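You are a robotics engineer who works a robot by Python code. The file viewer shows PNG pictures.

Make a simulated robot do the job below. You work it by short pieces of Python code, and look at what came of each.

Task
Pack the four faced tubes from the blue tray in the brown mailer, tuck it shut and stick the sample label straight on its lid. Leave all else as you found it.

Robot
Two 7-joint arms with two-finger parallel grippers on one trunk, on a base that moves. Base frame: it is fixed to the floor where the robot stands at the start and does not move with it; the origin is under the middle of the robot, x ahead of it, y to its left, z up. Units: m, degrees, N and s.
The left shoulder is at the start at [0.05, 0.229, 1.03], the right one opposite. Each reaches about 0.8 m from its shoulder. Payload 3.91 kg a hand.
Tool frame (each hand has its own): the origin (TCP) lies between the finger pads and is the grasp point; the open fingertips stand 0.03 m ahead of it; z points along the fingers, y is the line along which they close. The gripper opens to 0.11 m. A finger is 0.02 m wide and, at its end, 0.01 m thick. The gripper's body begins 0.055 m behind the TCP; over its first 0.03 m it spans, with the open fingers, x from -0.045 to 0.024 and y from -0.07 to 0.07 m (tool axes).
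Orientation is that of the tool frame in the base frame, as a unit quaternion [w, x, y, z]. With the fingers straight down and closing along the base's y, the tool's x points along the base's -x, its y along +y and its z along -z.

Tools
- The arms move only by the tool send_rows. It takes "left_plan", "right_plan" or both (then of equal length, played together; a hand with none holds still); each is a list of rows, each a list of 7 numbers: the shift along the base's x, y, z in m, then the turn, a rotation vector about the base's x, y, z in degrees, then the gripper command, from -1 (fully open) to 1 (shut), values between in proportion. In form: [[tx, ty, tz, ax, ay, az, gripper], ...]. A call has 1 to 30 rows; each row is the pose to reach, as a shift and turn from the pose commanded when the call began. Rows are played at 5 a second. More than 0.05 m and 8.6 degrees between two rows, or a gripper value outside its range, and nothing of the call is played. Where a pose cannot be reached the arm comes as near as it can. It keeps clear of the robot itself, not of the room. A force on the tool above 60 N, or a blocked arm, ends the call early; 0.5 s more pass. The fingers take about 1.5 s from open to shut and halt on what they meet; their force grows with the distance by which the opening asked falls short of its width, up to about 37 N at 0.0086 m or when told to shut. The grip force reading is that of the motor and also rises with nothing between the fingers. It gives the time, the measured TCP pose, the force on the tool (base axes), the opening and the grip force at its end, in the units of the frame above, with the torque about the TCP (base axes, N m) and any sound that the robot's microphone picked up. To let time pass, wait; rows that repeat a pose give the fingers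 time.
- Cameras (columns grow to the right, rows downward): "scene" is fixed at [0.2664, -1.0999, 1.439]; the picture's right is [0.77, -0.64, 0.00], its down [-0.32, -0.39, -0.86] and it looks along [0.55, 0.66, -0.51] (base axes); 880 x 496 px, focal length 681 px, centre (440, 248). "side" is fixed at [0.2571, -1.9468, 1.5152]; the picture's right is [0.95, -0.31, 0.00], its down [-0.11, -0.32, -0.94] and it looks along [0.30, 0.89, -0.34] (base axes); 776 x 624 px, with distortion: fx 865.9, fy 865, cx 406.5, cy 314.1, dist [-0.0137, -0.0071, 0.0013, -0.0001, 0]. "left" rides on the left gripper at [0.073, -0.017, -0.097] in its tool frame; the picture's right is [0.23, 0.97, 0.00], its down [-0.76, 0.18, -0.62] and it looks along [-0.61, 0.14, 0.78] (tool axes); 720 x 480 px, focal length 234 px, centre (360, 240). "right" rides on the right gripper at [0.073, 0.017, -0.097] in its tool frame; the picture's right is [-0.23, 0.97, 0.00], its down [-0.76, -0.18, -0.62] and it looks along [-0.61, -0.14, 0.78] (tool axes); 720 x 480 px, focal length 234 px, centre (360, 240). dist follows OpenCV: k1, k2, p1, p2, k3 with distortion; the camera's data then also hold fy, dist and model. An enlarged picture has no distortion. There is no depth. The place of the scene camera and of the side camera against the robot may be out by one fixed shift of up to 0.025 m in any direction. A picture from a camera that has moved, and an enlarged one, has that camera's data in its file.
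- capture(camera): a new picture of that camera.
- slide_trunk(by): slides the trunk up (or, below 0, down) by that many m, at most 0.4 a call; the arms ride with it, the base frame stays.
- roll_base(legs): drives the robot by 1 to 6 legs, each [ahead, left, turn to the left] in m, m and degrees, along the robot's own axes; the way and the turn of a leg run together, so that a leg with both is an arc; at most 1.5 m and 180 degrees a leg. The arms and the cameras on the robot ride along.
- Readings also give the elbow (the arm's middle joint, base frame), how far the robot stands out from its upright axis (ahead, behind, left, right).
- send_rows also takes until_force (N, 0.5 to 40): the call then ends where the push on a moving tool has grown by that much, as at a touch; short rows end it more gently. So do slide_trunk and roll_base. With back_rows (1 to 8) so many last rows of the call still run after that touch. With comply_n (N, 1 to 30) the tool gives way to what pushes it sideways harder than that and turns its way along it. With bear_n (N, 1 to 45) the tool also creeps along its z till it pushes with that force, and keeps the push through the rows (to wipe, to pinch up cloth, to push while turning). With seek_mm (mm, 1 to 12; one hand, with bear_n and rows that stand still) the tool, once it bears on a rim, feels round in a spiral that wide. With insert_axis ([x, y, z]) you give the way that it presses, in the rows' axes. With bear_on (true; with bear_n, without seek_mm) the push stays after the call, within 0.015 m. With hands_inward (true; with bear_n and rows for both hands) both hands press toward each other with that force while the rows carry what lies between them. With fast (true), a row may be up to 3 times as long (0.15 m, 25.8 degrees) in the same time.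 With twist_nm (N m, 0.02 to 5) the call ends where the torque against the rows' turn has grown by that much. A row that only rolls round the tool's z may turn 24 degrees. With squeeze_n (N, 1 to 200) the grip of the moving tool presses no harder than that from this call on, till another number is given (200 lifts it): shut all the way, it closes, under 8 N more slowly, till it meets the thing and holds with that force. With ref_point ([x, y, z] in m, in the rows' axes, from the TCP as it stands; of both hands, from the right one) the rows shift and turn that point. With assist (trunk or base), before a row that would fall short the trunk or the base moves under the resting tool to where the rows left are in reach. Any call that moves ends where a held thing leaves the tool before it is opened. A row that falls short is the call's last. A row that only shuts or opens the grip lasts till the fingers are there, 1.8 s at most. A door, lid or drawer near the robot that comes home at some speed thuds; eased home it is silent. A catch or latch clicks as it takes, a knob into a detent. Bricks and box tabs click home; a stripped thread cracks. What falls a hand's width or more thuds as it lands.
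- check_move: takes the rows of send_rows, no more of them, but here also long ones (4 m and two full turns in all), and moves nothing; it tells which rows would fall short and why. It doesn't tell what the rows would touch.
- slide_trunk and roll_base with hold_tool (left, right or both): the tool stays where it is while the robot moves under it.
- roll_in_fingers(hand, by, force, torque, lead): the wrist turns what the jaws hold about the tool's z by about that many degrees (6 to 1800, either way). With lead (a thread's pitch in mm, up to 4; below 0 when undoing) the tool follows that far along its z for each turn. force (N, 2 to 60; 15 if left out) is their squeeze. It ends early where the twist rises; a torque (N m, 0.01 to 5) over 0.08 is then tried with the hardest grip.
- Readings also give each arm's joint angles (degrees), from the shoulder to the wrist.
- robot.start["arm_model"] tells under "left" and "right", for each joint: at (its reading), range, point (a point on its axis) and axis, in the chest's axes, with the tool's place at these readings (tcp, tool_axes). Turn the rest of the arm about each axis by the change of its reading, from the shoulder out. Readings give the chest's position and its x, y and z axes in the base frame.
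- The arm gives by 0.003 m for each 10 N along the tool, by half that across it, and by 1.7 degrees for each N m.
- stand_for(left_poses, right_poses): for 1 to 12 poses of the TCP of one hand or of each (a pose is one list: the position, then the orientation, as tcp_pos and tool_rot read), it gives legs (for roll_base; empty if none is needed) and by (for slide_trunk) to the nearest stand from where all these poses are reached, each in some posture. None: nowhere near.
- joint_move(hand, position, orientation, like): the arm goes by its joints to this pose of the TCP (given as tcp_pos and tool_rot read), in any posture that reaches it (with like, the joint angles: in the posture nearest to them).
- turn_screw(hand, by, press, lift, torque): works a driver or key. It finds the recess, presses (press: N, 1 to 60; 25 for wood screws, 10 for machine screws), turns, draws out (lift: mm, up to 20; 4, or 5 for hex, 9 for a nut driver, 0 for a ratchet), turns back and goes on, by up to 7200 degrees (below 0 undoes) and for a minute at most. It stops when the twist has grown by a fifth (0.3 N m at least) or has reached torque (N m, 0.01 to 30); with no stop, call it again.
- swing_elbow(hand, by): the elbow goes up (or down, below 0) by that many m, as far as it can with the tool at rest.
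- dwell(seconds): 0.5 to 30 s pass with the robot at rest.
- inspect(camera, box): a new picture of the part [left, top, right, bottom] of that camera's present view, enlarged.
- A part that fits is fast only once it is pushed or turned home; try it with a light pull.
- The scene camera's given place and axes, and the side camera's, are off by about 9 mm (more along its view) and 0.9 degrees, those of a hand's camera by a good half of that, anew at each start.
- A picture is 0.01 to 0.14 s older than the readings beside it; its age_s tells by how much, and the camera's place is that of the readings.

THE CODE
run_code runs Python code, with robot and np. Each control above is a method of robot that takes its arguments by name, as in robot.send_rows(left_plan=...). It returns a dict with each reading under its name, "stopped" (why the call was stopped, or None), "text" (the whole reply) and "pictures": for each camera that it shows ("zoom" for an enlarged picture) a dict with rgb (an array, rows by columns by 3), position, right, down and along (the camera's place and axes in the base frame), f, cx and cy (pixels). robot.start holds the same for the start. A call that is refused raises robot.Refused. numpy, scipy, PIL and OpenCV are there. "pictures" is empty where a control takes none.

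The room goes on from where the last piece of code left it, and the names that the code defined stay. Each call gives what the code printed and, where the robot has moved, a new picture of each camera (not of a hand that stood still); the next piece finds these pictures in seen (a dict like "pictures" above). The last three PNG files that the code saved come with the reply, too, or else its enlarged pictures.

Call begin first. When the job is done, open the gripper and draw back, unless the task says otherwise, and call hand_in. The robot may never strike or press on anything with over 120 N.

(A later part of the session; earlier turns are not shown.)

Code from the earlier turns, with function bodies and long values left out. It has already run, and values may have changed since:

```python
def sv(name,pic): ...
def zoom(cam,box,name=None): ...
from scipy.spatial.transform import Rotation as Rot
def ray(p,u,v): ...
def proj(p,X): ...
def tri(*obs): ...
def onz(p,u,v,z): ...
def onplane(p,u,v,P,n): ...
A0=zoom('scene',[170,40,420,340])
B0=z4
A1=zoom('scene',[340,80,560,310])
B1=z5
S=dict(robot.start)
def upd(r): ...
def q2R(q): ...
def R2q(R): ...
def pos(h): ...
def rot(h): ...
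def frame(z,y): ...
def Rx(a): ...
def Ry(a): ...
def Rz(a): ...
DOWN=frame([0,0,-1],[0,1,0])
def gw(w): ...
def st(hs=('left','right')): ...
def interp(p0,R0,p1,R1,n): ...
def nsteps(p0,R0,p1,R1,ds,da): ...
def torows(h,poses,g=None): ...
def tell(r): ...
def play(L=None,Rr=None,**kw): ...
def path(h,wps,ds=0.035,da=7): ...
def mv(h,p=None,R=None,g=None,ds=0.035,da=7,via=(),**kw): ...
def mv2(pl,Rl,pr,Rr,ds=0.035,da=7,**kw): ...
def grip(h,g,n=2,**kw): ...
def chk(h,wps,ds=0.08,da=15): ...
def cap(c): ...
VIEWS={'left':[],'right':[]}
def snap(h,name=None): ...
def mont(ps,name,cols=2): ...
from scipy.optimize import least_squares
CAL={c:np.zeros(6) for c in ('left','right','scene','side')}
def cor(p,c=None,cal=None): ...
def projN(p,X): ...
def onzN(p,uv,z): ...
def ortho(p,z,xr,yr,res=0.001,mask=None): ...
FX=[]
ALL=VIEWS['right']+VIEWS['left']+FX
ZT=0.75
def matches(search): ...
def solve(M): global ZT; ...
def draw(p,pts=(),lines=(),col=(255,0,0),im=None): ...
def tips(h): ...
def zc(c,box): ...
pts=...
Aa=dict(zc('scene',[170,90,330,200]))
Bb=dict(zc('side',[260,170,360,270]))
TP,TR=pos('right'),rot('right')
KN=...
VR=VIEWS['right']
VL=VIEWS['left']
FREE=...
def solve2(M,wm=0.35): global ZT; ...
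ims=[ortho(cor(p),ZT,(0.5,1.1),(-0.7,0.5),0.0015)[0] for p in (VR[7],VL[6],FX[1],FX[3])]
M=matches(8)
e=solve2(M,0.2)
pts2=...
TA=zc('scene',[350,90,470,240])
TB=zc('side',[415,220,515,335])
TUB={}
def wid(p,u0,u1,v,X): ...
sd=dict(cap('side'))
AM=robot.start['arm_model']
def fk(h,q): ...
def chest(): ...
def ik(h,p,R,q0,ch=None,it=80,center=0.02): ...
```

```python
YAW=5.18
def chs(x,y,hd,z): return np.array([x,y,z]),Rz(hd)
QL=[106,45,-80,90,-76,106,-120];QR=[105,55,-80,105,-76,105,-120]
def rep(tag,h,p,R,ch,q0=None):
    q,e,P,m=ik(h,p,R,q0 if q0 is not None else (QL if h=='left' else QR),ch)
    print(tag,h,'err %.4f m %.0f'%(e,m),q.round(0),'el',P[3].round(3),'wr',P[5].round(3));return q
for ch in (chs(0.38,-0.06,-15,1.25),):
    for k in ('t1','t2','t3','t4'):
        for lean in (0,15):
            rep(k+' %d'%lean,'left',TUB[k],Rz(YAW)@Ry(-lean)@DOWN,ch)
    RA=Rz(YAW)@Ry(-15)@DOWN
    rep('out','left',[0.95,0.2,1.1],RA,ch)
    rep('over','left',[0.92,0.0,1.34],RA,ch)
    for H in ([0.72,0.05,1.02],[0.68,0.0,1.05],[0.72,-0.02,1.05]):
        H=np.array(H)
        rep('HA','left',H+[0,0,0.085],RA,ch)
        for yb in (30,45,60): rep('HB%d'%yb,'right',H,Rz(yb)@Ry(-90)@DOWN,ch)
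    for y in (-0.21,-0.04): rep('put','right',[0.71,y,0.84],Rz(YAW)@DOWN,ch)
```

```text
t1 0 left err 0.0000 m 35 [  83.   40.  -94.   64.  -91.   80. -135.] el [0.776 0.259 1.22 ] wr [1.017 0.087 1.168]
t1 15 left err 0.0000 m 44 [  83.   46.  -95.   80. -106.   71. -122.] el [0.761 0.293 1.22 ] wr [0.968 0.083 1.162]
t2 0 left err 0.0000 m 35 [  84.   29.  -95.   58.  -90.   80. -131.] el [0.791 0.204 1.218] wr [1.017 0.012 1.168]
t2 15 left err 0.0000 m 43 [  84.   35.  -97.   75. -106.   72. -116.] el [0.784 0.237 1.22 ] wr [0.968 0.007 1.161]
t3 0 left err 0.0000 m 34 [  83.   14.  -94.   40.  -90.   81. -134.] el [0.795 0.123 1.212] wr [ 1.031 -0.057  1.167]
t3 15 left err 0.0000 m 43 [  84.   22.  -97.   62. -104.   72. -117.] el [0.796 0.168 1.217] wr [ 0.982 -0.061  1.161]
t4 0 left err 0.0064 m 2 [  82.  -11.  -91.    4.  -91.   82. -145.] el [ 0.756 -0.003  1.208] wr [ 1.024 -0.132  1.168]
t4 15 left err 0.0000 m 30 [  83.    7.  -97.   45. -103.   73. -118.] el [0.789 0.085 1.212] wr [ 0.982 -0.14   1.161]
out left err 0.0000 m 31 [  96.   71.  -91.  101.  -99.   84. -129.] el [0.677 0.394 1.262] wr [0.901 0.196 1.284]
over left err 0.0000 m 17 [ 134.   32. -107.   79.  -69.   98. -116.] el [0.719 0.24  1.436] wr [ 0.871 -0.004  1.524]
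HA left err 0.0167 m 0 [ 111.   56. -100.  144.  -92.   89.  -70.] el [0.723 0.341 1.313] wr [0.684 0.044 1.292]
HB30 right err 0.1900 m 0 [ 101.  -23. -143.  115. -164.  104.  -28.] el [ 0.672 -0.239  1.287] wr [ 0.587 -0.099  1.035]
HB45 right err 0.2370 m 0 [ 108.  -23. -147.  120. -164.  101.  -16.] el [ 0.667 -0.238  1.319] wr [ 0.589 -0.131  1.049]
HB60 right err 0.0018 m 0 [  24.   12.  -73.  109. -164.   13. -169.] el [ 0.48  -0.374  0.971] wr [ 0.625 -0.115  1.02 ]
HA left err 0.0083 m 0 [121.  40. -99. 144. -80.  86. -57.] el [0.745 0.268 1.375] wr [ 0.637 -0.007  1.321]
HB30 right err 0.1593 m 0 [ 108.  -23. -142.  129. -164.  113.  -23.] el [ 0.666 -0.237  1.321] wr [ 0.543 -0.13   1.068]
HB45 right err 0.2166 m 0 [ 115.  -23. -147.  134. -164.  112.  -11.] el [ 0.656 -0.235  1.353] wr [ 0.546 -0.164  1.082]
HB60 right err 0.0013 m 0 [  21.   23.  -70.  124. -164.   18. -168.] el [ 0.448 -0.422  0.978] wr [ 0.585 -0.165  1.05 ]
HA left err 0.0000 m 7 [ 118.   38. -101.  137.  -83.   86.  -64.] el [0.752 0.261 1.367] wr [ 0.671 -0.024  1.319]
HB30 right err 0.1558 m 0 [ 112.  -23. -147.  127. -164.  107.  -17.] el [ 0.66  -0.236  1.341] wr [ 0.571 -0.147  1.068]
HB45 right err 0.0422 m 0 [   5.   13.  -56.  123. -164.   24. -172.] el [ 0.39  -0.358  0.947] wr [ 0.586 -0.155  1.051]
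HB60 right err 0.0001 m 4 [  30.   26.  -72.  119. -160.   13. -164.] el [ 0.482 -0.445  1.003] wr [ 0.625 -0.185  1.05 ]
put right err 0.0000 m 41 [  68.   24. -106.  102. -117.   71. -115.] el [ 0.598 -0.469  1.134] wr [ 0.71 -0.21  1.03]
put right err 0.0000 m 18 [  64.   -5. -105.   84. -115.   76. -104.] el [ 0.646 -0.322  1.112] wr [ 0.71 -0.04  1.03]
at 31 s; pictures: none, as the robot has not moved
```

```python
QR2=[70,25,-100,100,65,-72,65]
for ch in (chs(0.36,-0.06,-12,1.22),):
    for k in ('t1','t4'):
        rep(k,'left',TUB[k],Rz(YAW)@Ry(-15)@DOWN,ch)
    for H in ([0.68,-0.1,1.03],[0.68,-0.15,1.05]):
        H=np.array(H)
        for ya in (5,-25): rep('HA%d'%ya,'left',H+[0,0,0.085],Rz(ya)@Ry(-15)@DOWN,ch)
        for yb in (60,75,90): rep('HB%d'%yb,'right',H,Rz(yb)@Ry(-90)@DOWN,ch,[50,50,-70,110,30,-30,30])
    for y in (-0.21,-0.04): rep('put','right',[0.71,y,0.84],Rz(YAW)@DOWN,ch,QR2)
    q=QR2
    for p,R in interp(np.array([0.69,-0.12,1.0]),Rz(YAW)@DOWN,np.array([0.68,-0.12,1.04]),Rz(75)@Ry(-90)@DOWN,6):
        q=rep('turn','right',p,R,ch,q)
```

```text
t1 left err 0.0000 m 42 [  87.   39.  -95.   71. -102.   73. -128.] el [0.741 0.276 1.203] wr [0.968 0.083 1.162]
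t4 left err 0.0001 m 18 [  85.   -5.  -94.   25. -100.   74. -131.] el [0.746 0.044 1.192] wr [ 0.982 -0.14   1.161]
HA5 left err 0.0000 m 20 [120.  17. -99. 124. -79.  82. -59.] el [0.729 0.171 1.368] wr [ 0.631 -0.104  1.299]
HA-25 left err 0.0000 m 16 [115.  23. -95. 128. -84.  80. -89.] el [0.738 0.2   1.342] wr [ 0.635 -0.079  1.299]
HB60 right err 0.0000 m 14 [ 30.  46. -70. 130.   7.  -5.  36.] el [ 0.435 -0.525  1.025] wr [ 0.585 -0.264  1.03 ]
HB75 right err 0.0000 m 22 [  67.   47. -105.  122.   43.   17.   15.] el [ 0.519 -0.545  1.127] wr [ 0.631 -0.283  1.03 ]
HB90 right err 0.0000 m 31 [  76.   42. -111.  113.   18.   33.   44.] el [ 0.551 -0.531  1.155] wr [ 0.68 -0.29  1.03]
HA5 left err 0.0000 m 30 [122.   9. -98. 114. -75.  83. -62.] el [0.719 0.126 1.383] wr [ 0.631 -0.154  1.319]
HA-25 left err 0.0000 m 26 [118.  14. -94. 118. -80.  80. -90.] el [0.734 0.152 1.36 ] wr [ 0.635 -0.129  1.319]
HB60 right err 0.0000 m 11 [ 35.  57. -70. 133.  21.   2.  29.] el [ 0.417 -0.563  1.074] wr [ 0.585 -0.315  1.05 ]
HB75 right err 0.0000 m 20 [  73.   56. -108.  124.   30.   23.   31.] el [ 0.486 -0.573  1.16 ] wr [ 0.631 -0.333  1.05 ]
HB90 right err 0.0000 m 30 [  78.   51. -109.  114.   10.   39.   54.] el [ 0.513 -0.56   1.169] wr [ 0.68 -0.34  1.05]
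put right err 0.0000 m 37 [ 66.  28. -97. 104.  64. -78.  63.] el [ 0.586 -0.474  1.102] wr [ 0.71 -0.21  1.03]
put right err 0.0000 m 22 [ 64.  -1. -99.  87.  65. -81.  74.] el [ 0.639 -0.327  1.084] wr [ 0.71 -0.04  1.03]
turn right err 0.0000 m 20 [ 87.  23. -93. 124.  74. -77.  76.] el [ 0.626 -0.456  1.201] wr [ 0.652 -0.156  1.19 ]
turn right err 0.0000 m 12 [ 80.  32. -91. 132.  59. -67.  69.] el [ 0.594 -0.495  1.172] wr [ 0.622 -0.195  1.175]
turn right err 0.0000 m 7 [ 70.  41. -87. 137.  46. -54.  57.] el [ 0.548 -0.528  1.135] wr [ 0.604 -0.233  1.15 ]
turn right err 0.0000 m 7 [ 60.  49. -84. 137.  41. -33.  41.] el [ 0.502 -0.55   1.113] wr [ 0.6   -0.265  1.116]
turn right err 0.0000 m 12 [ 60.  53. -91. 132.  47.  -8.  22.] el [ 0.485 -0.561  1.119] wr [ 0.609 -0.29   1.078]
turn right err 0.0000 m 21 [  68.   51. -104.  123.   35.   19.   24.] el [ 0.504 -0.558  1.138] wr [ 0.631 -0.303  1.04 ]
at 31 s; pictures: none, as the robot has not moved
```

```python
def jm(h,p,R,like=None):
    kw={} if like is None else {'like':[float(x) for x in like]}
    r=upd(robot.joint_move(hand=h,position=[float(x) for x in p],orientation=R2q(R),**kw));tell(r);return r
mv('right',[0.50,-0.36,1.14],DOWN)
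q=np.array(S['right_joint angles']);print(q)
like=q.copy();like[4]+=180;like[5]*=-1;like[6]+=180
try: jm('right',[0.52,-0.36,1.12],Ry(-20)@DOWN,like)
except robot.Refused as e: print(e)
st()
```

```text
>> right joints allow a turn about the tool's z of: [300.0, -40.0]
[ 110.8   73.1  -84.2  119.2  -71.7  109.1 -131. ]
left p [0.5971 0.1981 1.1498] z [ 0.002 -0.004 -1.   ] y [-0.004  1.    -0.004] F [0.3, 0.1, -0.5] T [-0.03, -0.02, -0.03] w 0.1098 gf 0.1 
   q [105.9, 50.2, -84.0, 99.7, -76.5, 105.9, -127.8] el [0.4056, 0.4125, 1.2499]
right p [ 0.5199 -0.3601  1.119 ] z [ 0.343  0.002 -0.939] y [-0.     1.     0.002] F [0.1, -0.2, 0.0] T [0.01, -0.03, 0.0] w 0.1102 gf 0.1 
   q [98.0, 81.3, -74.4, 130.6, 91.2, -93.8, 49.0] el [0.2645, -0.5741, 1.2082]
t 37.5 stopped None base [0.1507, -0.0404, -0.2] chest [0.151, -0.0407, 1.1914]
at 37 s; pictures: scene, right, side
```

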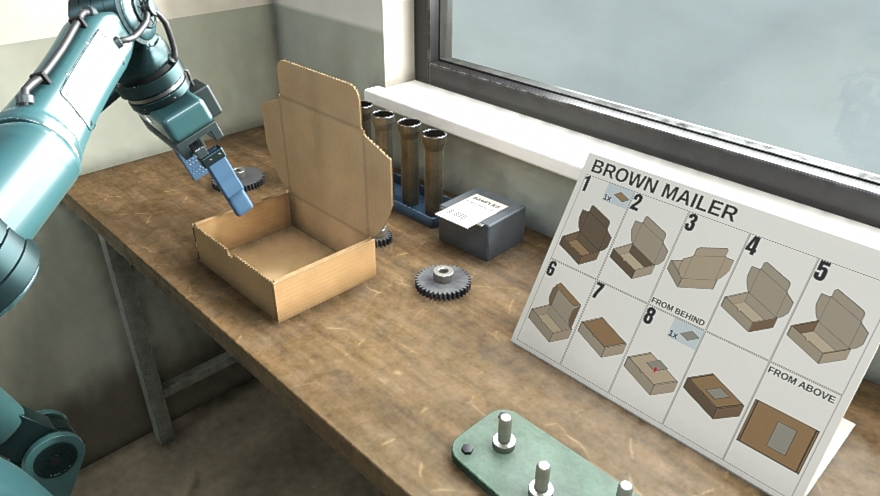

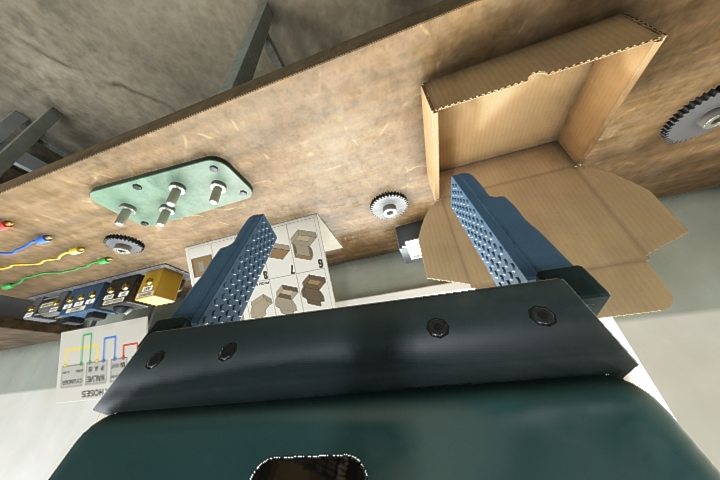

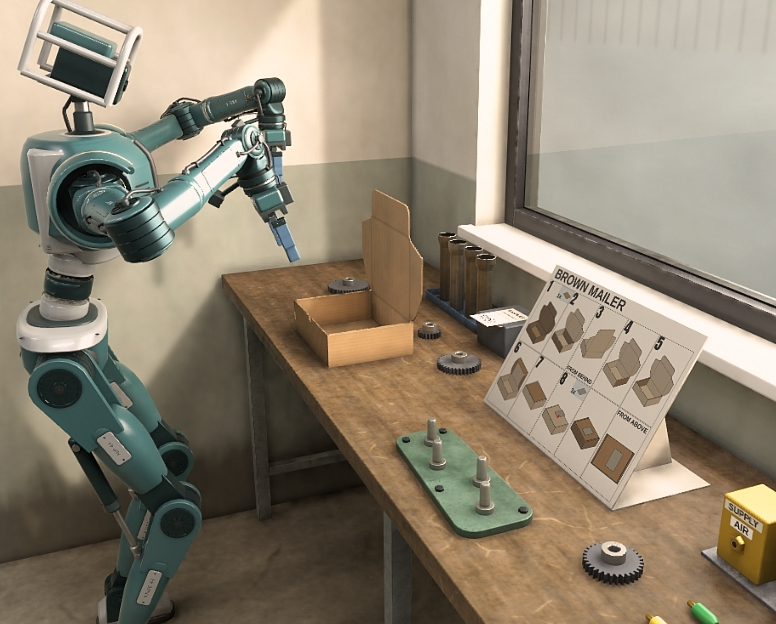

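```python
mv('left',[0.55,0.30,1.16],Ry(-15)@DOWN)
r=upd(robot.slide_trunk(by=0.05));tell(r)
r=upd(robot.roll_base(legs=[[0.22,-0.03,0],[0,0,-12]]));tell(r);st();print(S['stands out'],S['trunk travel left (down, up)'])
```

```text
>> left joints allow a turn about the tool's z of: [40.0, -300.0] | the left forearm leant on something, up to 26 N | stops so far: 1 | stopped in row 4 (left hand): the arm was blocked (forearm on something outside); the commanded pose is now the measured one
STOPPED stopped in row 4 (left hand): the arm was blocked (forearm on something outside); the commanded pose is now the measured one
  >> the left forearm leant on something, up to 26 N | stops so far: 2 | stopped: the arm was blocked (left forearm on something outside, left, 1.27 m up); the commanded pose is now the measured one
  >> the left forearm leant on something, up to 16 N | stops so far: 3 | stopped in leg 1: the robot was blocked (no touch is felt); the commanded pose is now the measured one
left p [0.5772 0.2603 1.1589] z [ 0.163 -0.    -0.987] y [0.002 1.    0.   ] F [-0.5, -0.3, -1.2] T [0.02, -0.02, 0.01] w 0.1098 gf 0.1 
   q [106.8, 65.2, -80.8, 111.1, -81.2, 103.6, -132.6] el [0.3485, 0.4619, 1.239]
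right p [ 0.5286 -0.3606  1.1215] z [ 0.343  0.003 -0.939] y [-0.004  1.     0.001] F [1.0, -0.6, 0.3] T [-0.03, -0.03, 0.0] w 0.1102 gf 0.0 
   q [97.4, 81.2, -73.6, 130.5, 91.2, -94.0, 48.9] el [0.2718, -0.5786, 1.209]
t 41.3 stopped stopped in leg 1: the robot was blocked (no touch is felt); the commanded pose is now the measured one base [0.1563, -0.0438, -0.2] chest [0.1582, -0.0416, 1.1919]
[0.454, 0.295, 0.567, 0.596] [-0.413, 0.09]
at 41 s; pictures: scene, right, left, side
```

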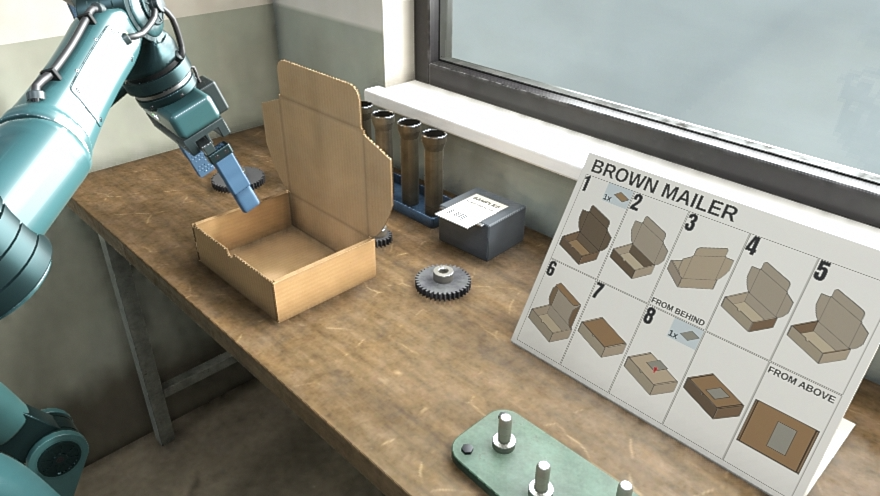

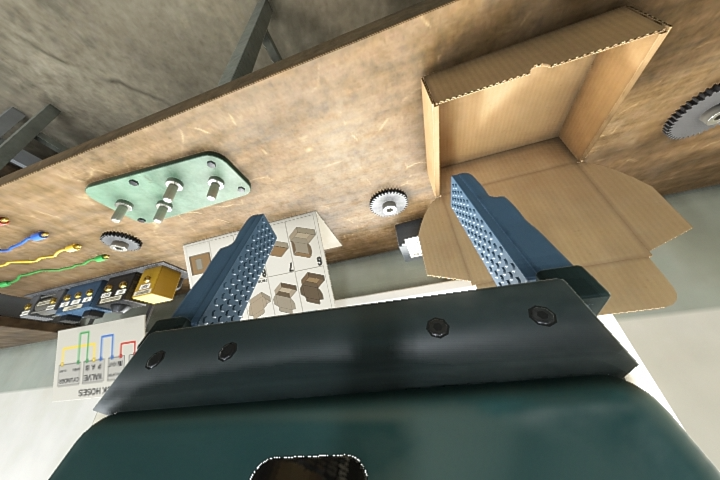

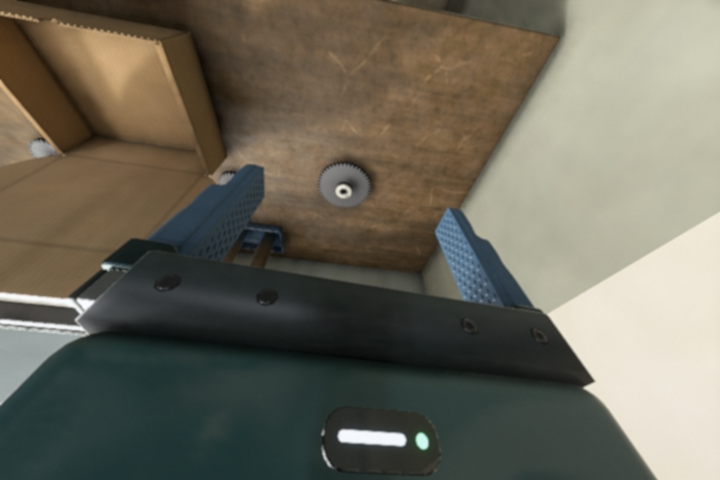

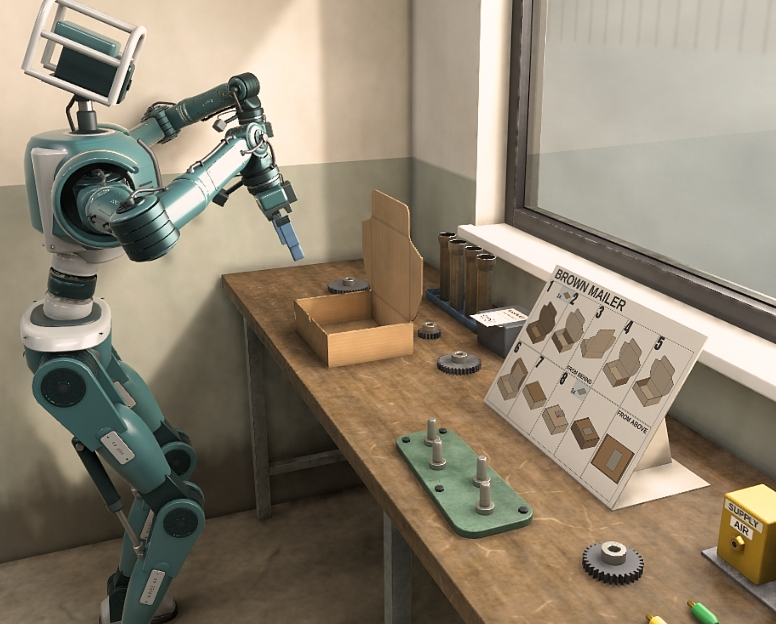

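```python
class Stop(Exception): pass
def play(L=None,Rr=None,ok=False,**kw):
    n=len(L or Rr)
    for i in range(0,n,30):
        a={}
        if L: a['left_plan']=torows('left',L[i:i+30])
        if Rr: a['right_plan']=torows('right',Rr[i:i+30])
        r=upd(robot.send_rows(**a,**kw));tell(r)
        if r['stopped']:
            if ok or 'until_force' in kw: break
            st();raise Stop(r['stopped'])
        if 'out of reach' in r['text'] and not ok: st();raise Stop('short')
    return r
def tell(r):
    t=r['text']
    keep=[l for l in t.split('\n') if not any(l.startswith(k) for k in ('left_','right_','clock','trunk travel','robot x','stands out','chest ','stops so far')) and 'joints allow a turn' not in l]
    keep=[l for l in keep if not (l.startswith('at ') and 'pictures' in l and len(l)<60)]
    if keep: print('  >>',' | '.join(keep))
def do(r):
    upd(r);tell(r)
    if r['stopped']: st();raise Stop(r['stopped'])
    return r
mv('left',[0.61,0.15,1.18],Ry(-15)@DOWN,ds=0.02)
st(['left']);print(S['stands out'])
L=dict(seen['left']);L['h']='left'
print(onz(cor(L),557,36,0.8),onz(cor(L),421,270,0.8),onz(cor(VL[6]),571,79,0.8))
```

```text
left p [0.6085 0.1487 1.1803] z [ 0.26   0.    -0.966] y [-0.002  1.    -0.   ] F [-0.2, -0.7, -0.4] T [-0.01, -0.01, 0.03] w 0.1098 gf 0.0 
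   q [108.3, 46.7, -80.8, 107.7, -84.2, 100.4, -117.9] el [0.4232, 0.4016, 1.2679]
t 43.0 stopped None base [0.1563, -0.0439, -0.2] chest [0.1572, -0.0415, 1.1946]
[0.479, 0.295, 0.505, 0.596]
[0.4818 0.5078 0.8   ] [1.054  0.5563 0.8   ] [0.483 0.513 0.8  ]
at 43 s; pictures: scene, left, side
```

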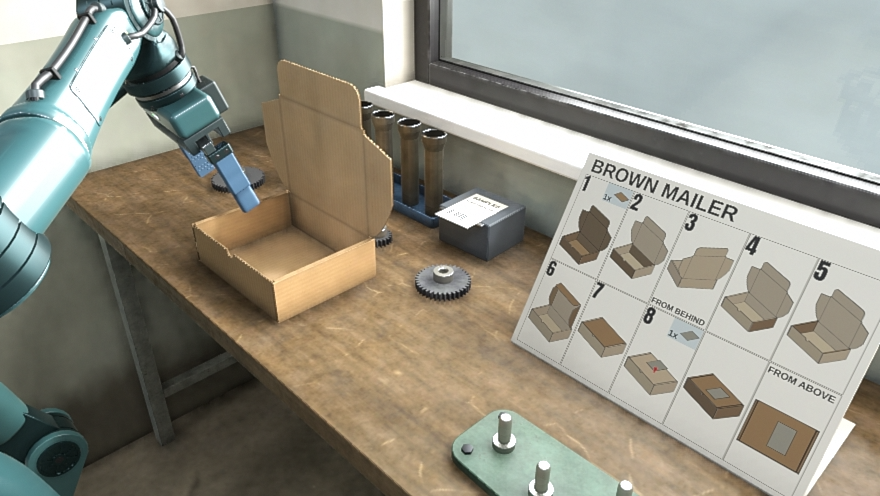

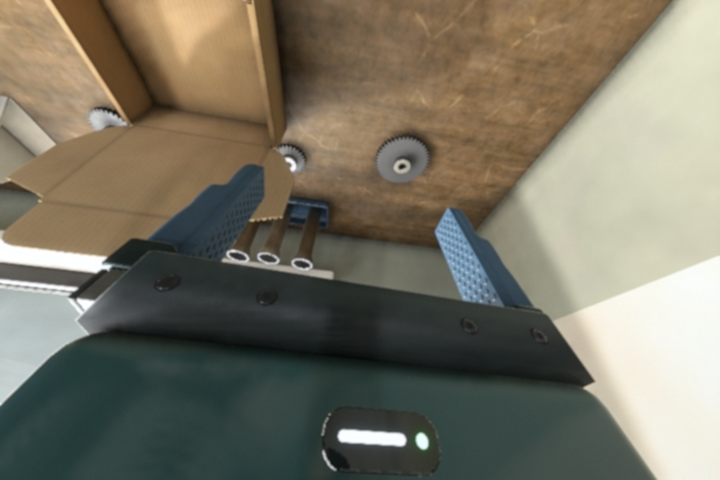

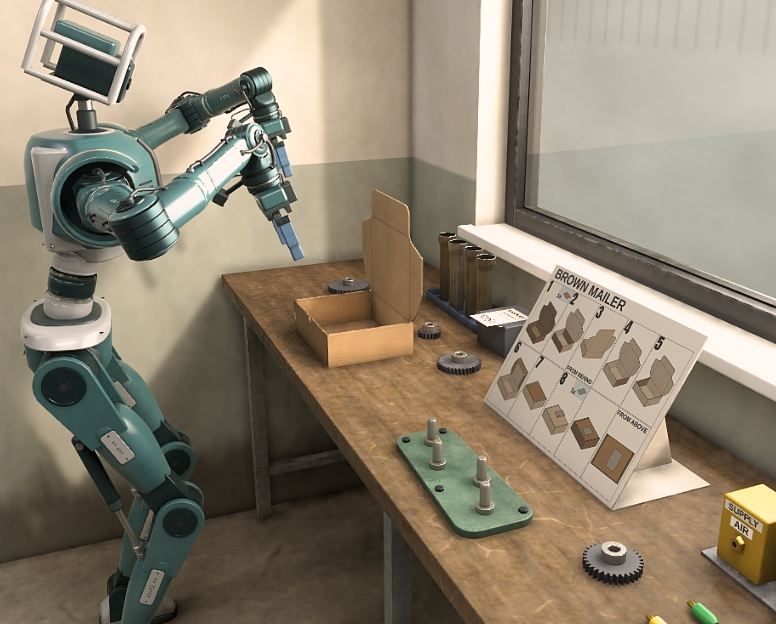

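```python
do(robot.slide_trunk(by=0.05))
do(robot.roll_base(legs=[[0.10,-0.06,0]]))
do(robot.roll_base(legs=[[0.0,0,-12]]))
x,y,hd=S['robot x, y, heading']
def goto(xt,yt,ht=None,**kw):
    x,y,hd=S['robot x, y, heading'];d=Rz(-hd)@np.array([xt-x,yt-y,0])
    legs=[[float(d[0]),float(d[1]),0.0]]
    if ht is not None and abs(ht-hd)>0.5: legs.append([0.0,0.0,float(ht-hd)])
    return do(robot.roll_base(legs=legs,**kw))
goto(0.33,-0.10)
st();print(S['stands out'],S['trunk travel left (down, up)'])
```

```text
>> stopped in leg 1: the robot was blocked (the scanner: something stands in the base's way); the commanded pose is now the measured one
left p [ 0.7987 -0.0098  1.2305] z [ 0.254 -0.054 -0.966] y [ 0.205  0.979 -0.001] F [0.2, 0.0, 0.4] T [0.02, 0.03, 0.01] w 0.1098 gf 0.0 
   q [108.9, 46.6, -81.0, 107.5, -83.8, 100.4, -118.1] el [0.6706, 0.2765, 1.3159]
right p [ 0.6144 -0.4918  1.1736] z [ 0.335 -0.068 -0.94 ] y [0.204 0.979 0.002] F [1.0, 0.4, -0.4] T [-0.04, -0.01, -0.01] w 0.1102 gf 0.1 
   q [97.7, 81.1, -73.6, 130.4, 91.4, -94.2, 48.8] el [0.3168, -0.6474, 1.2547]
t 51.2 stopped stopped in leg 1: the robot was blocked (the scanner: something stands in the base's way); the commanded pose is now the measured one base [0.3177, -0.1003, -12.0] chest [0.3175, -0.1024, 1.2416]
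Traceback (most recent call last):
  File "code18", line 11, in <module>
    goto(0.33,-0.10)
    ~~~~^^^^^^^^^^^^
  File "code18", line 10, in goto
    return do(robot.roll_base(legs=legs,**kw))
  File "code17", line 22, in do
    if r['stopped']: st();raise Stop(r['stopped'])
                          ^^^^^^^^^^^^^^^^^^^^^^^^
Stop: stopped in leg 1: the robot was blocked (the scanner: something stands in the base's way); the commanded pose is now the measured one
at 51 s; pictures: scene, right, left, side
```

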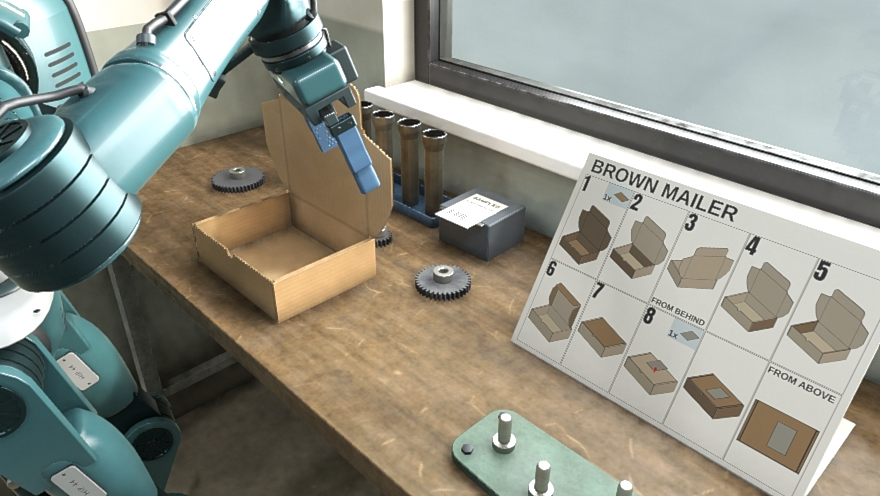

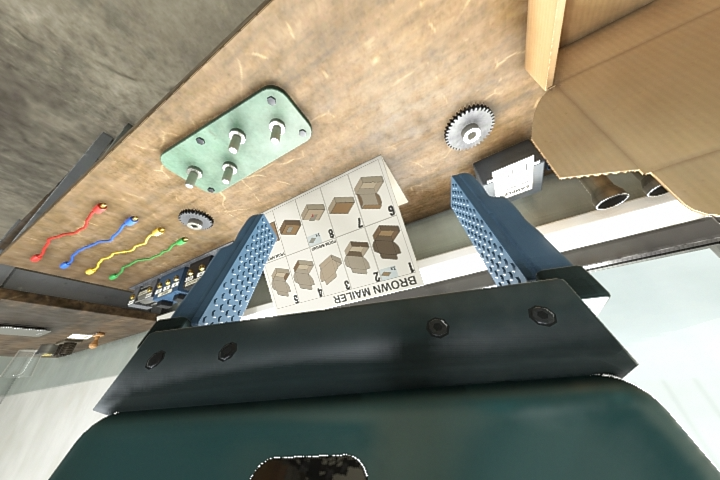

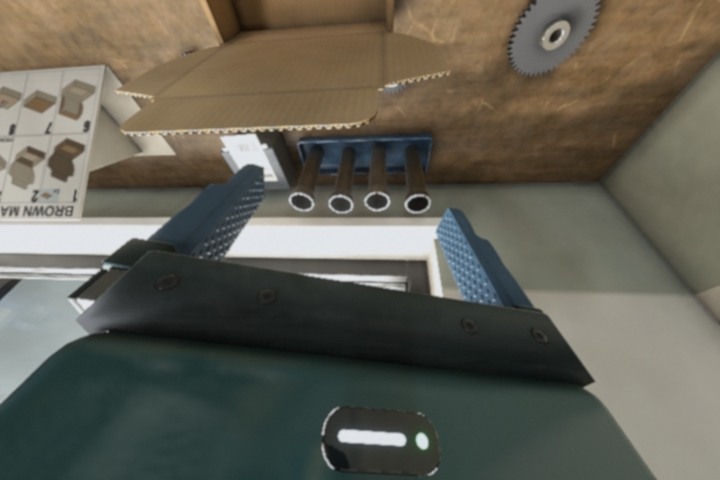

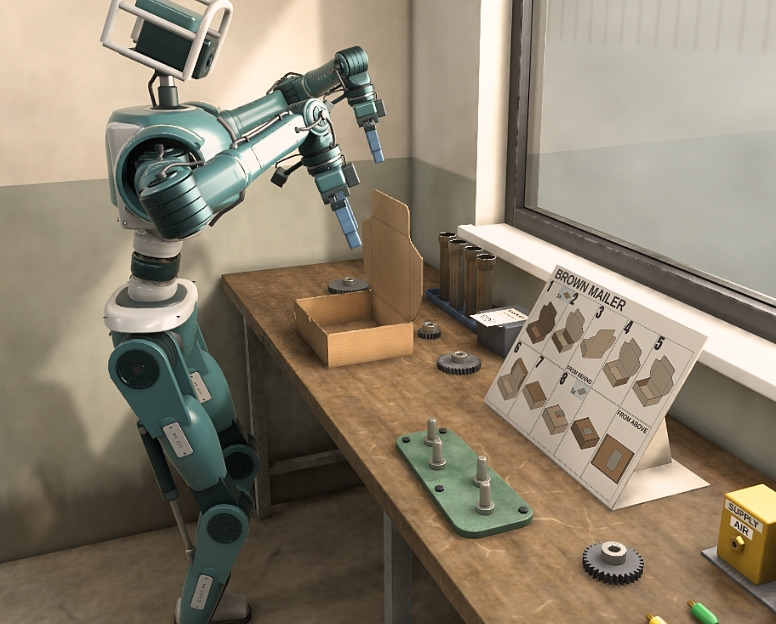

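```python
def hz(h,box,name=None):
    r=upd(robot.inspect(camera=h,box=box));p=dict(r['pictures']['zoom']);p['h']=h
    if name: sv(name,p)
    return p
def circ(c,r,n=(0,0,1),k=24):
    n=np.array(n,float);n/=np.linalg.norm(n);a=np.cross(n,[0.3,0.5,0.81]);a/=np.linalg.norm(a);b=np.cross(n,a)
    P=[np.array(c)+r*(np.cos(t)*a+np.sin(t)*b) for t in np.linspace(0,2*np.pi,k+1)]
    return list(zip(P[:-1],P[1:]))
LZ=hz('left',[270,120,450,240])
sv('z1',draw(cor(LZ),list(TUB.values()),sum([circ(t,0.0235) for t in TUB.values()],[])))
for ch in (chs(0.31,-0.10,-22,1.24),chs(0.31,-0.10,-30,1.24)):
    for k in ('t1','t4'):
        rep(k,'left',TUB[k],Rz(YAW)@Ry(-22)@DOWN,ch)
    H=np.array([0.66,-0.15,1.05])
    rep('HA','left',H+[0,0,0.085],Rz(YAW)@Ry(-22)@DOWN,ch)
    for yb in (45,60,75): rep('HB%d'%yb,'right',H,Rz(yb)@Ry(-90)@DOWN,ch,[50,50,-70,110,30,-30,30])
    for y in (-0.21,-0.04): rep('put','right',[0.71,y,0.84],Rz(YAW)@DOWN,ch,QR2)
```

```text
t1 left err 0.0000 m 43 [  83.   56.  -95.   74. -108.   64. -129.] el [0.707 0.253 1.214] wr [0.946 0.081 1.154]
t4 left err 0.0000 m 44 [  84.   21.  -97.   47. -107.   67. -121.] el [0.75  0.066 1.208] wr [ 0.96  -0.142  1.154]
HA left err 0.0000 m 15 [ 123.   25. -104.  129.  -84.   86.  -53.] el [0.713 0.105 1.392] wr [ 0.589 -0.156  1.311]
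HB45 right err 0.0000 m 20 [ 28.  31. -68. 124.   3. -15.  34.] el [ 0.34  -0.516  1.   ] wr [ 0.526 -0.284  1.05 ]
HB60 right err 0.0000 m 26 [ 51.  36. -86. 118.  35.   3.  18.] el [ 0.398 -0.563  1.077] wr [ 0.565 -0.314  1.05 ]
HB75 right err 0.0000 m 36 [  76.   32. -110.  108.   34.   26.   32.] el [ 0.46  -0.566  1.167] wr [ 0.611 -0.333  1.05 ]
put right err 0.0000 m 27 [ 64.   4. -96.  77.  66. -77.  50.] el [ 0.529 -0.438  1.104] wr [ 0.71 -0.21  1.03]
put right err 0.0202 m 0 [ 56. -23. -91.  51.  57. -81.  52.] el [ 0.536 -0.288  1.084] wr [ 0.715 -0.054  1.023]
t1 left err 0.0000 m 45 [  80.   71.  -93.   82. -109.   63. -127.] el [0.714 0.261 1.219] wr [0.946 0.081 1.154]
t4 left err 0.0000 m 46 [  85.   36.  -97.   62. -109.   69. -113.] el [0.777 0.089 1.213] wr [ 0.96  -0.142  1.154]
HA left err 0.0000 m 9 [ 124.   33. -105.  135.  -83.   88.  -47.] el [0.74  0.092 1.388] wr [ 0.589 -0.156  1.311]
HB45 right err 0.0000 m 25 [ 36.  25. -75. 119.   9. -13.  32.] el [ 0.331 -0.51   1.009] wr [ 0.526 -0.284  1.05 ]
HB60 right err 0.0000 m 33 [ 62.  27. -97. 111.  46.   9.  13.] el [ 0.394 -0.556  1.105] wr [ 0.565 -0.314  1.05 ]
HB75 right err 0.0000 m 35 [  78.   21. -112.  101.   31.   30.   38.] el [ 0.441 -0.549  1.172] wr [ 0.611 -0.333  1.05 ]
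put right err 0.0000 m 17 [ 63.  -6. -95.  68.  65. -78.  43.] el [ 0.5   -0.414  1.099] wr [ 0.71 -0.21  1.03]
put right err 0.1182 m 0 [ 52. -23. -90.  45.  53. -82.  45.] el [ 0.498 -0.312  1.069] wr [ 0.722 -0.128  0.987]
at 51 s; pictures: z1.png
```

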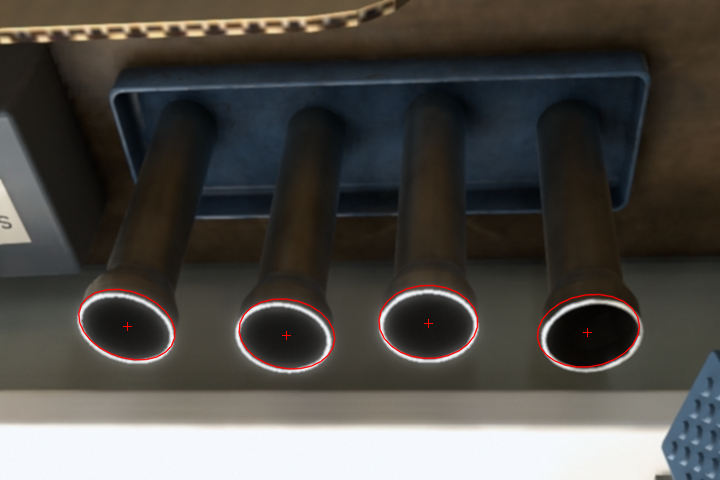

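```python
U=np.array([np.cos(np.radians(YAW)),np.sin(np.radians(YAW)),0]);Vv=np.array([-U[1],U[0],0]);Z=np.array([0,0,1.0])
C0=np.array([0.7068,-0.1262,0.0])
def B(u,v,z): return C0+u*U+v*Vv+z*Z
def toB(X): d=np.array(X)-C0;return np.array([d@U,d@Vv,d[2]])
RD=Rz(YAW)@DOWN
ch=chest()
rep('put','right',B(0,0.078,0.84),RD,ch,QR2)
mv('left',[0.85,0.14,1.2],Rz(YAW)@Ry(-22)@DOWN)
mv('right',B(0.0,-0.06,0.98),RD,via=[([0.66,-0.35,1.05],RD)])
do(robot.dwell(seconds=0.5))
BX1=snap('right');BX1z=hz('right',[170,0,600,290],'z1')
mv('right',B(0.0,0.04,0.96),Rz(YAW)@Ry(0)@DOWN)
do(robot.dwell(seconds=0.5))
BX2=snap('right');BX2z=hz('right',[50,20,480,310],'z2')
st()
```

```text
put right err 0.0000 m 13 [ 60. -10. -95.  70.  62. -80.  66.] el [ 0.589 -0.322  1.089] wr [ 0.7   -0.048  1.03 ]
left p [0.8494 0.1394 1.2014] z [ 0.366  0.033 -0.93 ] y [-0.091  0.996 -0.001] F [0.3, 0.3, -0.4] T [0.02, 0.01, 0.0] w 0.1098 gf 0.1 
   q [104.7, 67.6, -83.0, 108.6, -96.5, 96.1, -123.3] el [0.6016, 0.3548, 1.2843]
right p [ 0.7034 -0.087   0.9606] z [ 0.    -0.002 -1.   ] y [-0.092  0.996 -0.002] F [-0.1, 0.2, -0.6] T [-0.01, -0.04, 0.03] w 0.1102 gf 0.0 
   q [76.9, -1.2, -93.4, 87.4, 77.0, -86.5, 72.1] el [0.621, -0.3726, 1.1749]
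t 57.6 stopped None base [0.3177, -0.1003, -12.0] chest [0.3169, -0.1032, 1.2449]
at 58 s; pictures: scene, right, left, side, z1.png, z2.png
```

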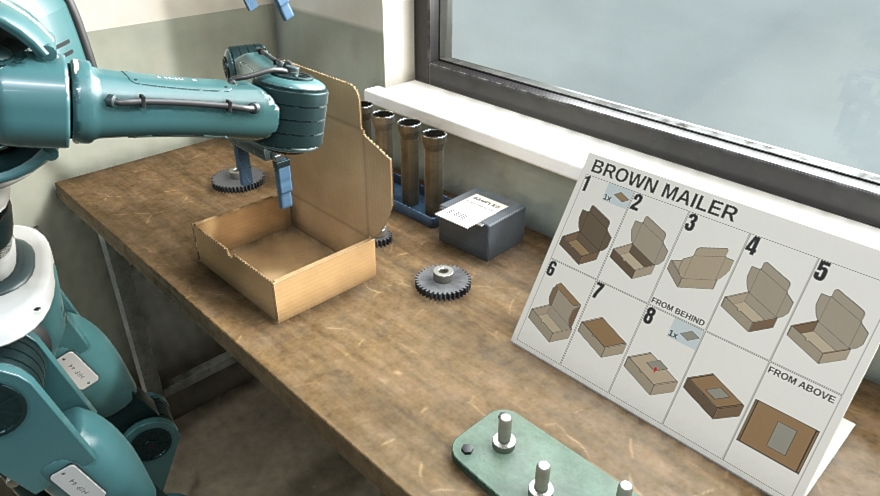

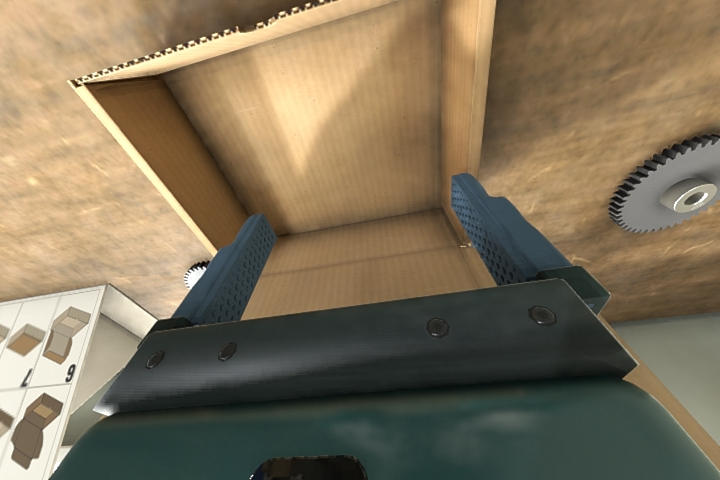

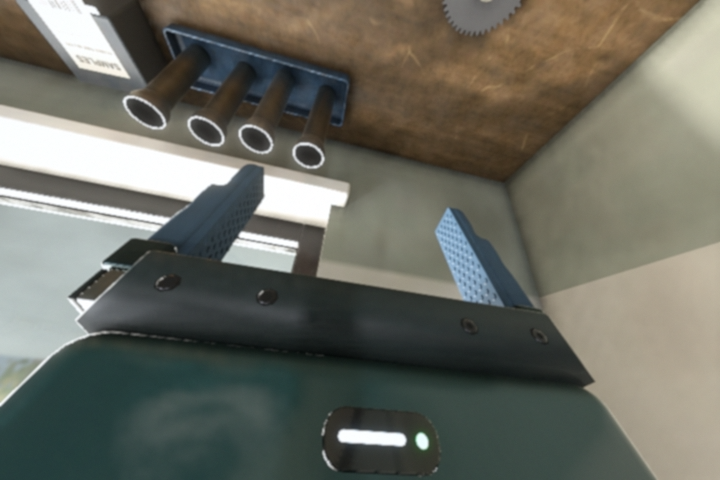

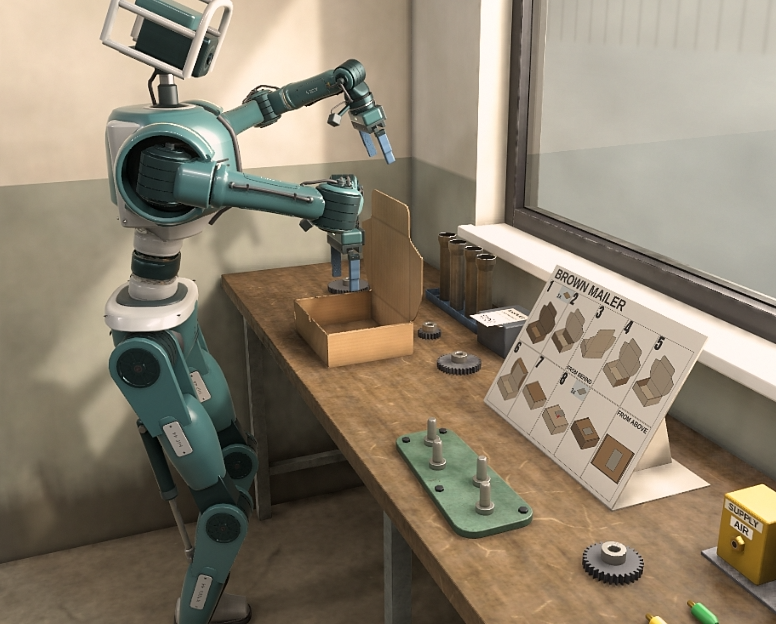

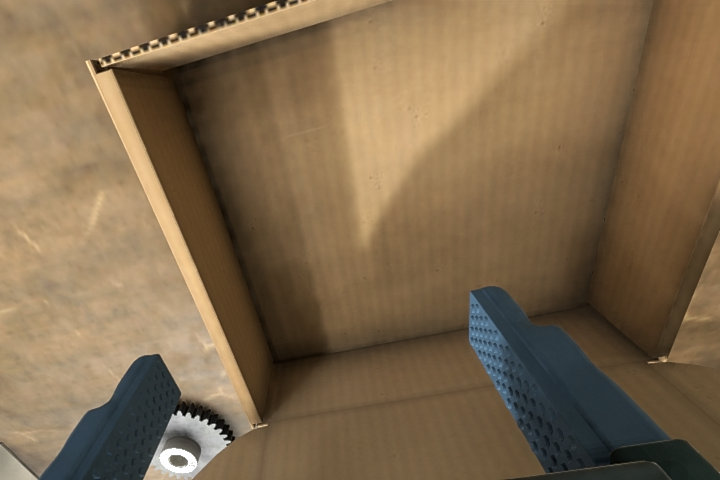

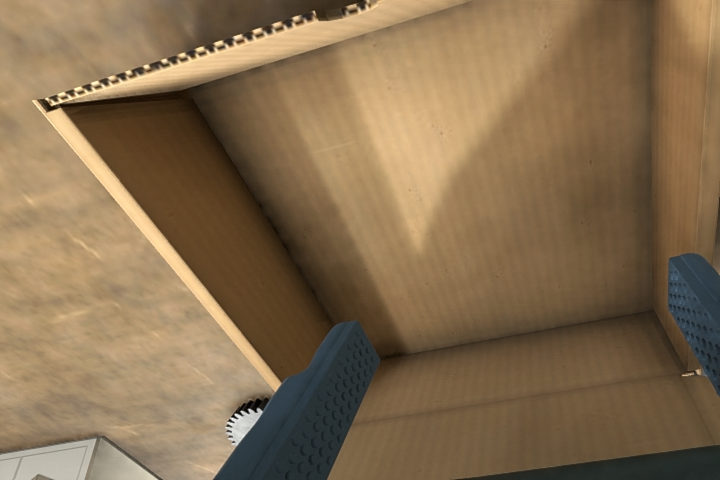

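```python
a,b=cor(BX1z),cor(BX2z)
for k,(p,q) in {'FR out top':((86,62),(32,101)),'FR in top':((113,68),(62,106)),'FR floor':((176,69),(188,90)),'BL floor':((589,304),(654,311)),'BL top':((657,360),(690,374))}.items():
    X,e=tri((a,*p),(b,*q));print(k,toB(X),e)
for k,(p,u,v) in {'FR floor':(a,176,69),'BR floor':(a,274,362),'BL floor':(a,589,304),'front floor':(a,390,1),'left floor':(a,655,2),'b FRfloor':(b,188,90),'b BL':(b,654,311),'b front':(b,470,1),'b back':(b,385,357)}.items(): print(k,toB(onz(p,u,v,0.803)))
for k,(p,u,v) in {'FR in top':(a,113,68),'front in top':(a,300,5),'BR top':(a,259,425),'BL top':(a,657,360),'left out':(a,719,232),'left in':(a,719,185),'hinge':(a,400,400)}.items(): print(k,toB(onz(p,u,v,0.876)))
def boxlines(du=0.092,dv=0.12,z0=0.803,z1=0.876):
    c=[(du,dv),(du,-dv),(-du,-dv),(-du,dv)];L=[]
    for i in range(4):
        p,q=c[i],c[(i+1)%4];L+=[(B(*p,z0),B(*q,z0)),(B(*p,z1),B(*q,z1)),(B(*p,z0),B(*p,z1))]
    return L
sv('z1',draw(a,lines=boxlines()));sv('z2',draw(cor(A0),lines=boxlines()))
```

```text
FR out top [-0.0972 -0.1264  0.8739] 9.261163404384955e-05
FR in top [-0.0935 -0.1177  0.8727] 9.211106665975762e-05
FR floor [-0.0934 -0.1121  0.8062] 5.2729522793728274e-05
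BL floor [0.0958 0.1249 0.8047] 0.0011934768019151703
BL top [0.098  0.1272 0.8756] 0.0006122583558570472
FR floor [-0.0937 -0.113   0.803 ]
BR floor [ 0.0941 -0.1161  0.803 ]
BL floor [0.0955 0.1254 0.803 ]
front floor [-0.0942 -0.0008  0.803 ]
left floor [-0.0657  0.124   0.803 ]
b FRfloor [-0.0936 -0.1143  0.803 ]
b BL [0.0984 0.1256 0.803 ]
b front [-0.0938  0.0416  0.803 ]
b back [ 0.0952 -0.0889  0.803 ]
FR in top [-0.093  -0.1164  0.876 ]
front in top [-0.0938 -0.0428  0.876 ]
BR top [ 0.0958 -0.1203  0.876 ]
BL top [0.0969 0.1265 0.876 ]
left out [0.0239 0.1324 0.876 ]
left in [0.0016 0.1242 0.876 ]
hinge [ 0.0946 -0.0248  0.876 ]
at 58 s; pictures: z1.png, z2.png
```

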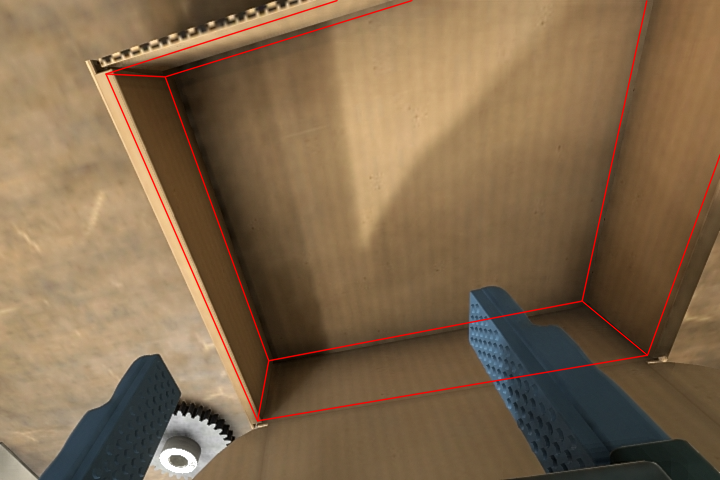

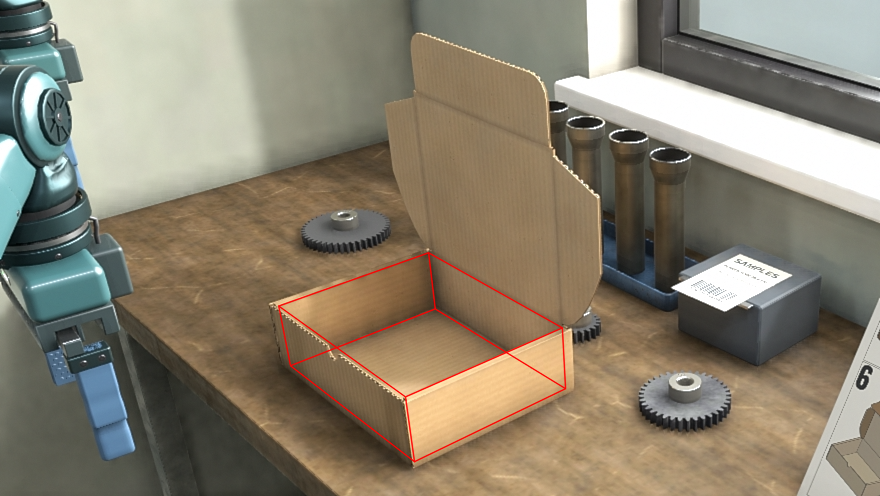

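```python
C0=C0+0.003*Vv+0.0005*U
RA=Rz(-20)@Ry(-22)@DOWN
H=np.array([0.67,-0.14,1.03]);RB=Rz(70)@Ry(-90)@DOWN
ch=chest()
def plan(h,wps,ch=None,q=None,verbose=True,n=4):
    q=np.array(S[h+'_joint angles']) if q is None else q;p0,R0=pos(h),rot(h)
    for p1,R1 in wps:
        p1=np.array(p1,float)
        for p,R in interp(p0,R0,p1,R1,n): q,e,P,m=ik(h,p,R,q,ch,it=15,center=0.01)
        if verbose: print(h,p1.round(3),'err %.4f m %.0f'%(e,m),q.round(0),'el',P[3].round(3),'wr',P[5].round(3))
        p0,R0=p1,R1
    return q
plan('left',[(TUB['t1']+[0,0,0.07],RA),(TUB['t1']-[0,0,0.008],RA),([0.96,0.1,1.15],RA),([0.80,0.09,1.26],RA),([0.70,-0.03,1.2],RA),(H+[0,0,0.08],RA)])
plan('right',[([0.69,-0.25,1.02],RD),(H-0.09*RB[:,2],RB),(H,RB)])
mv('right',H-0.12*RB[:,2],RB,via=[([0.69,-0.25,1.03],RD)],g=gw(0.08))
mv('left',TUB['t1']-0.06*RA[:,2],RA,g=gw(0.062),via=[([0.96,0.11,1.14],RA)])
do(robot.dwell(seconds=0.5))
LZ=hz('left',[220,60,490,240])
sv('z1',draw(cor(LZ),list(TUB.values()),sum([circ(t,0.0235) for t in TUB.values()],[])))
st()
```

```text
left [1.017 0.087 1.048] err 0.0000 m 6 [  88.   44.  -91.   65.  -95.   66. -166.] el [0.687 0.257 1.237] wr [0.95  0.112 1.224]
left [1.017 0.087 0.97 ] err 0.0000 m 6 [  81.   42.  -94.   61.  -96.   57. -166.] el [0.689 0.248 1.207] wr [0.95  0.112 1.146]
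left [0.96 0.1  1.15] err 0.0000 m 13 [ 101.   54.  -91.   82.  -93.   78. -159.] el [0.655 0.302 1.281] wr [0.893 0.124 1.326]
left [0.8  0.09 1.26] err 0.0000 m 19 [ 118.   66.  -86.  113.  -82.   96. -140.] el [0.595 0.352 1.315] wr [0.733 0.114 1.436]
left [ 0.7  -0.03  1.2 ] err 0.0000 m 11 [ 120.   51.  -91.  133.  -82.   87. -105.] el [0.641 0.294 1.35 ] wr [ 0.633 -0.006  1.376]
left [ 0.67 -0.14  1.11] err 0.0000 m 15 [ 111.   24. -100.  129.  -98.   79.  -82.] el [0.702 0.161 1.348] wr [ 0.603 -0.116  1.286]
right [ 0.69 -0.25  1.02] err 0.0000 m 29 [ 87.  28. -93. 110.  86. -86.  64.] el [ 0.566 -0.523  1.23 ] wr [ 0.69 -0.25  1.21]
right [ 0.639 -0.225  1.03 ] err 0.0000 m 24 [  76.   57. -120.  120.   43.   31.   14.] el [ 0.439 -0.618  1.191] wr [ 0.574 -0.403  1.03 ]
right [ 0.67 -0.14  1.03] err 0.0000 m 28 [  62.   43. -102.  116.   49.   17.    7.] el [ 0.482 -0.575  1.129] wr [ 0.605 -0.318  1.03 ]
left p [0.9974 0.0955 1.0314] z [ 0.36  -0.128 -0.924] y [0.344 0.939 0.004] F [-0.3, -0.3, 0.1] T [-0.01, 0.01, 0.01] w 0.0623 gf 0.0 
   q [85.7, 48.6, -89.5, 72.6, -98.7, 65.2, -162.4] el [0.6761, 0.2784, 1.2273]
right p [ 0.63   -0.2509  1.0313] z [ 0.342  0.94  -0.001] y [-0.94   0.342  0.001] F [-0.3, 0.4, 0.0] T [0.02, -0.03, -0.01] w 0.0803 gf 0.1 
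   q [81.9, 61.0, -126.6, 120.5, 39.5, 35.7, 17.3] el [0.4235, -0.6269, 1.2082]
t 65.1 stopped None base [0.3177, -0.1003, -12.0] chest [0.3179, -0.1023, 1.2424]
at 65 s; pictures: scene, right, left, side, z1.png
```

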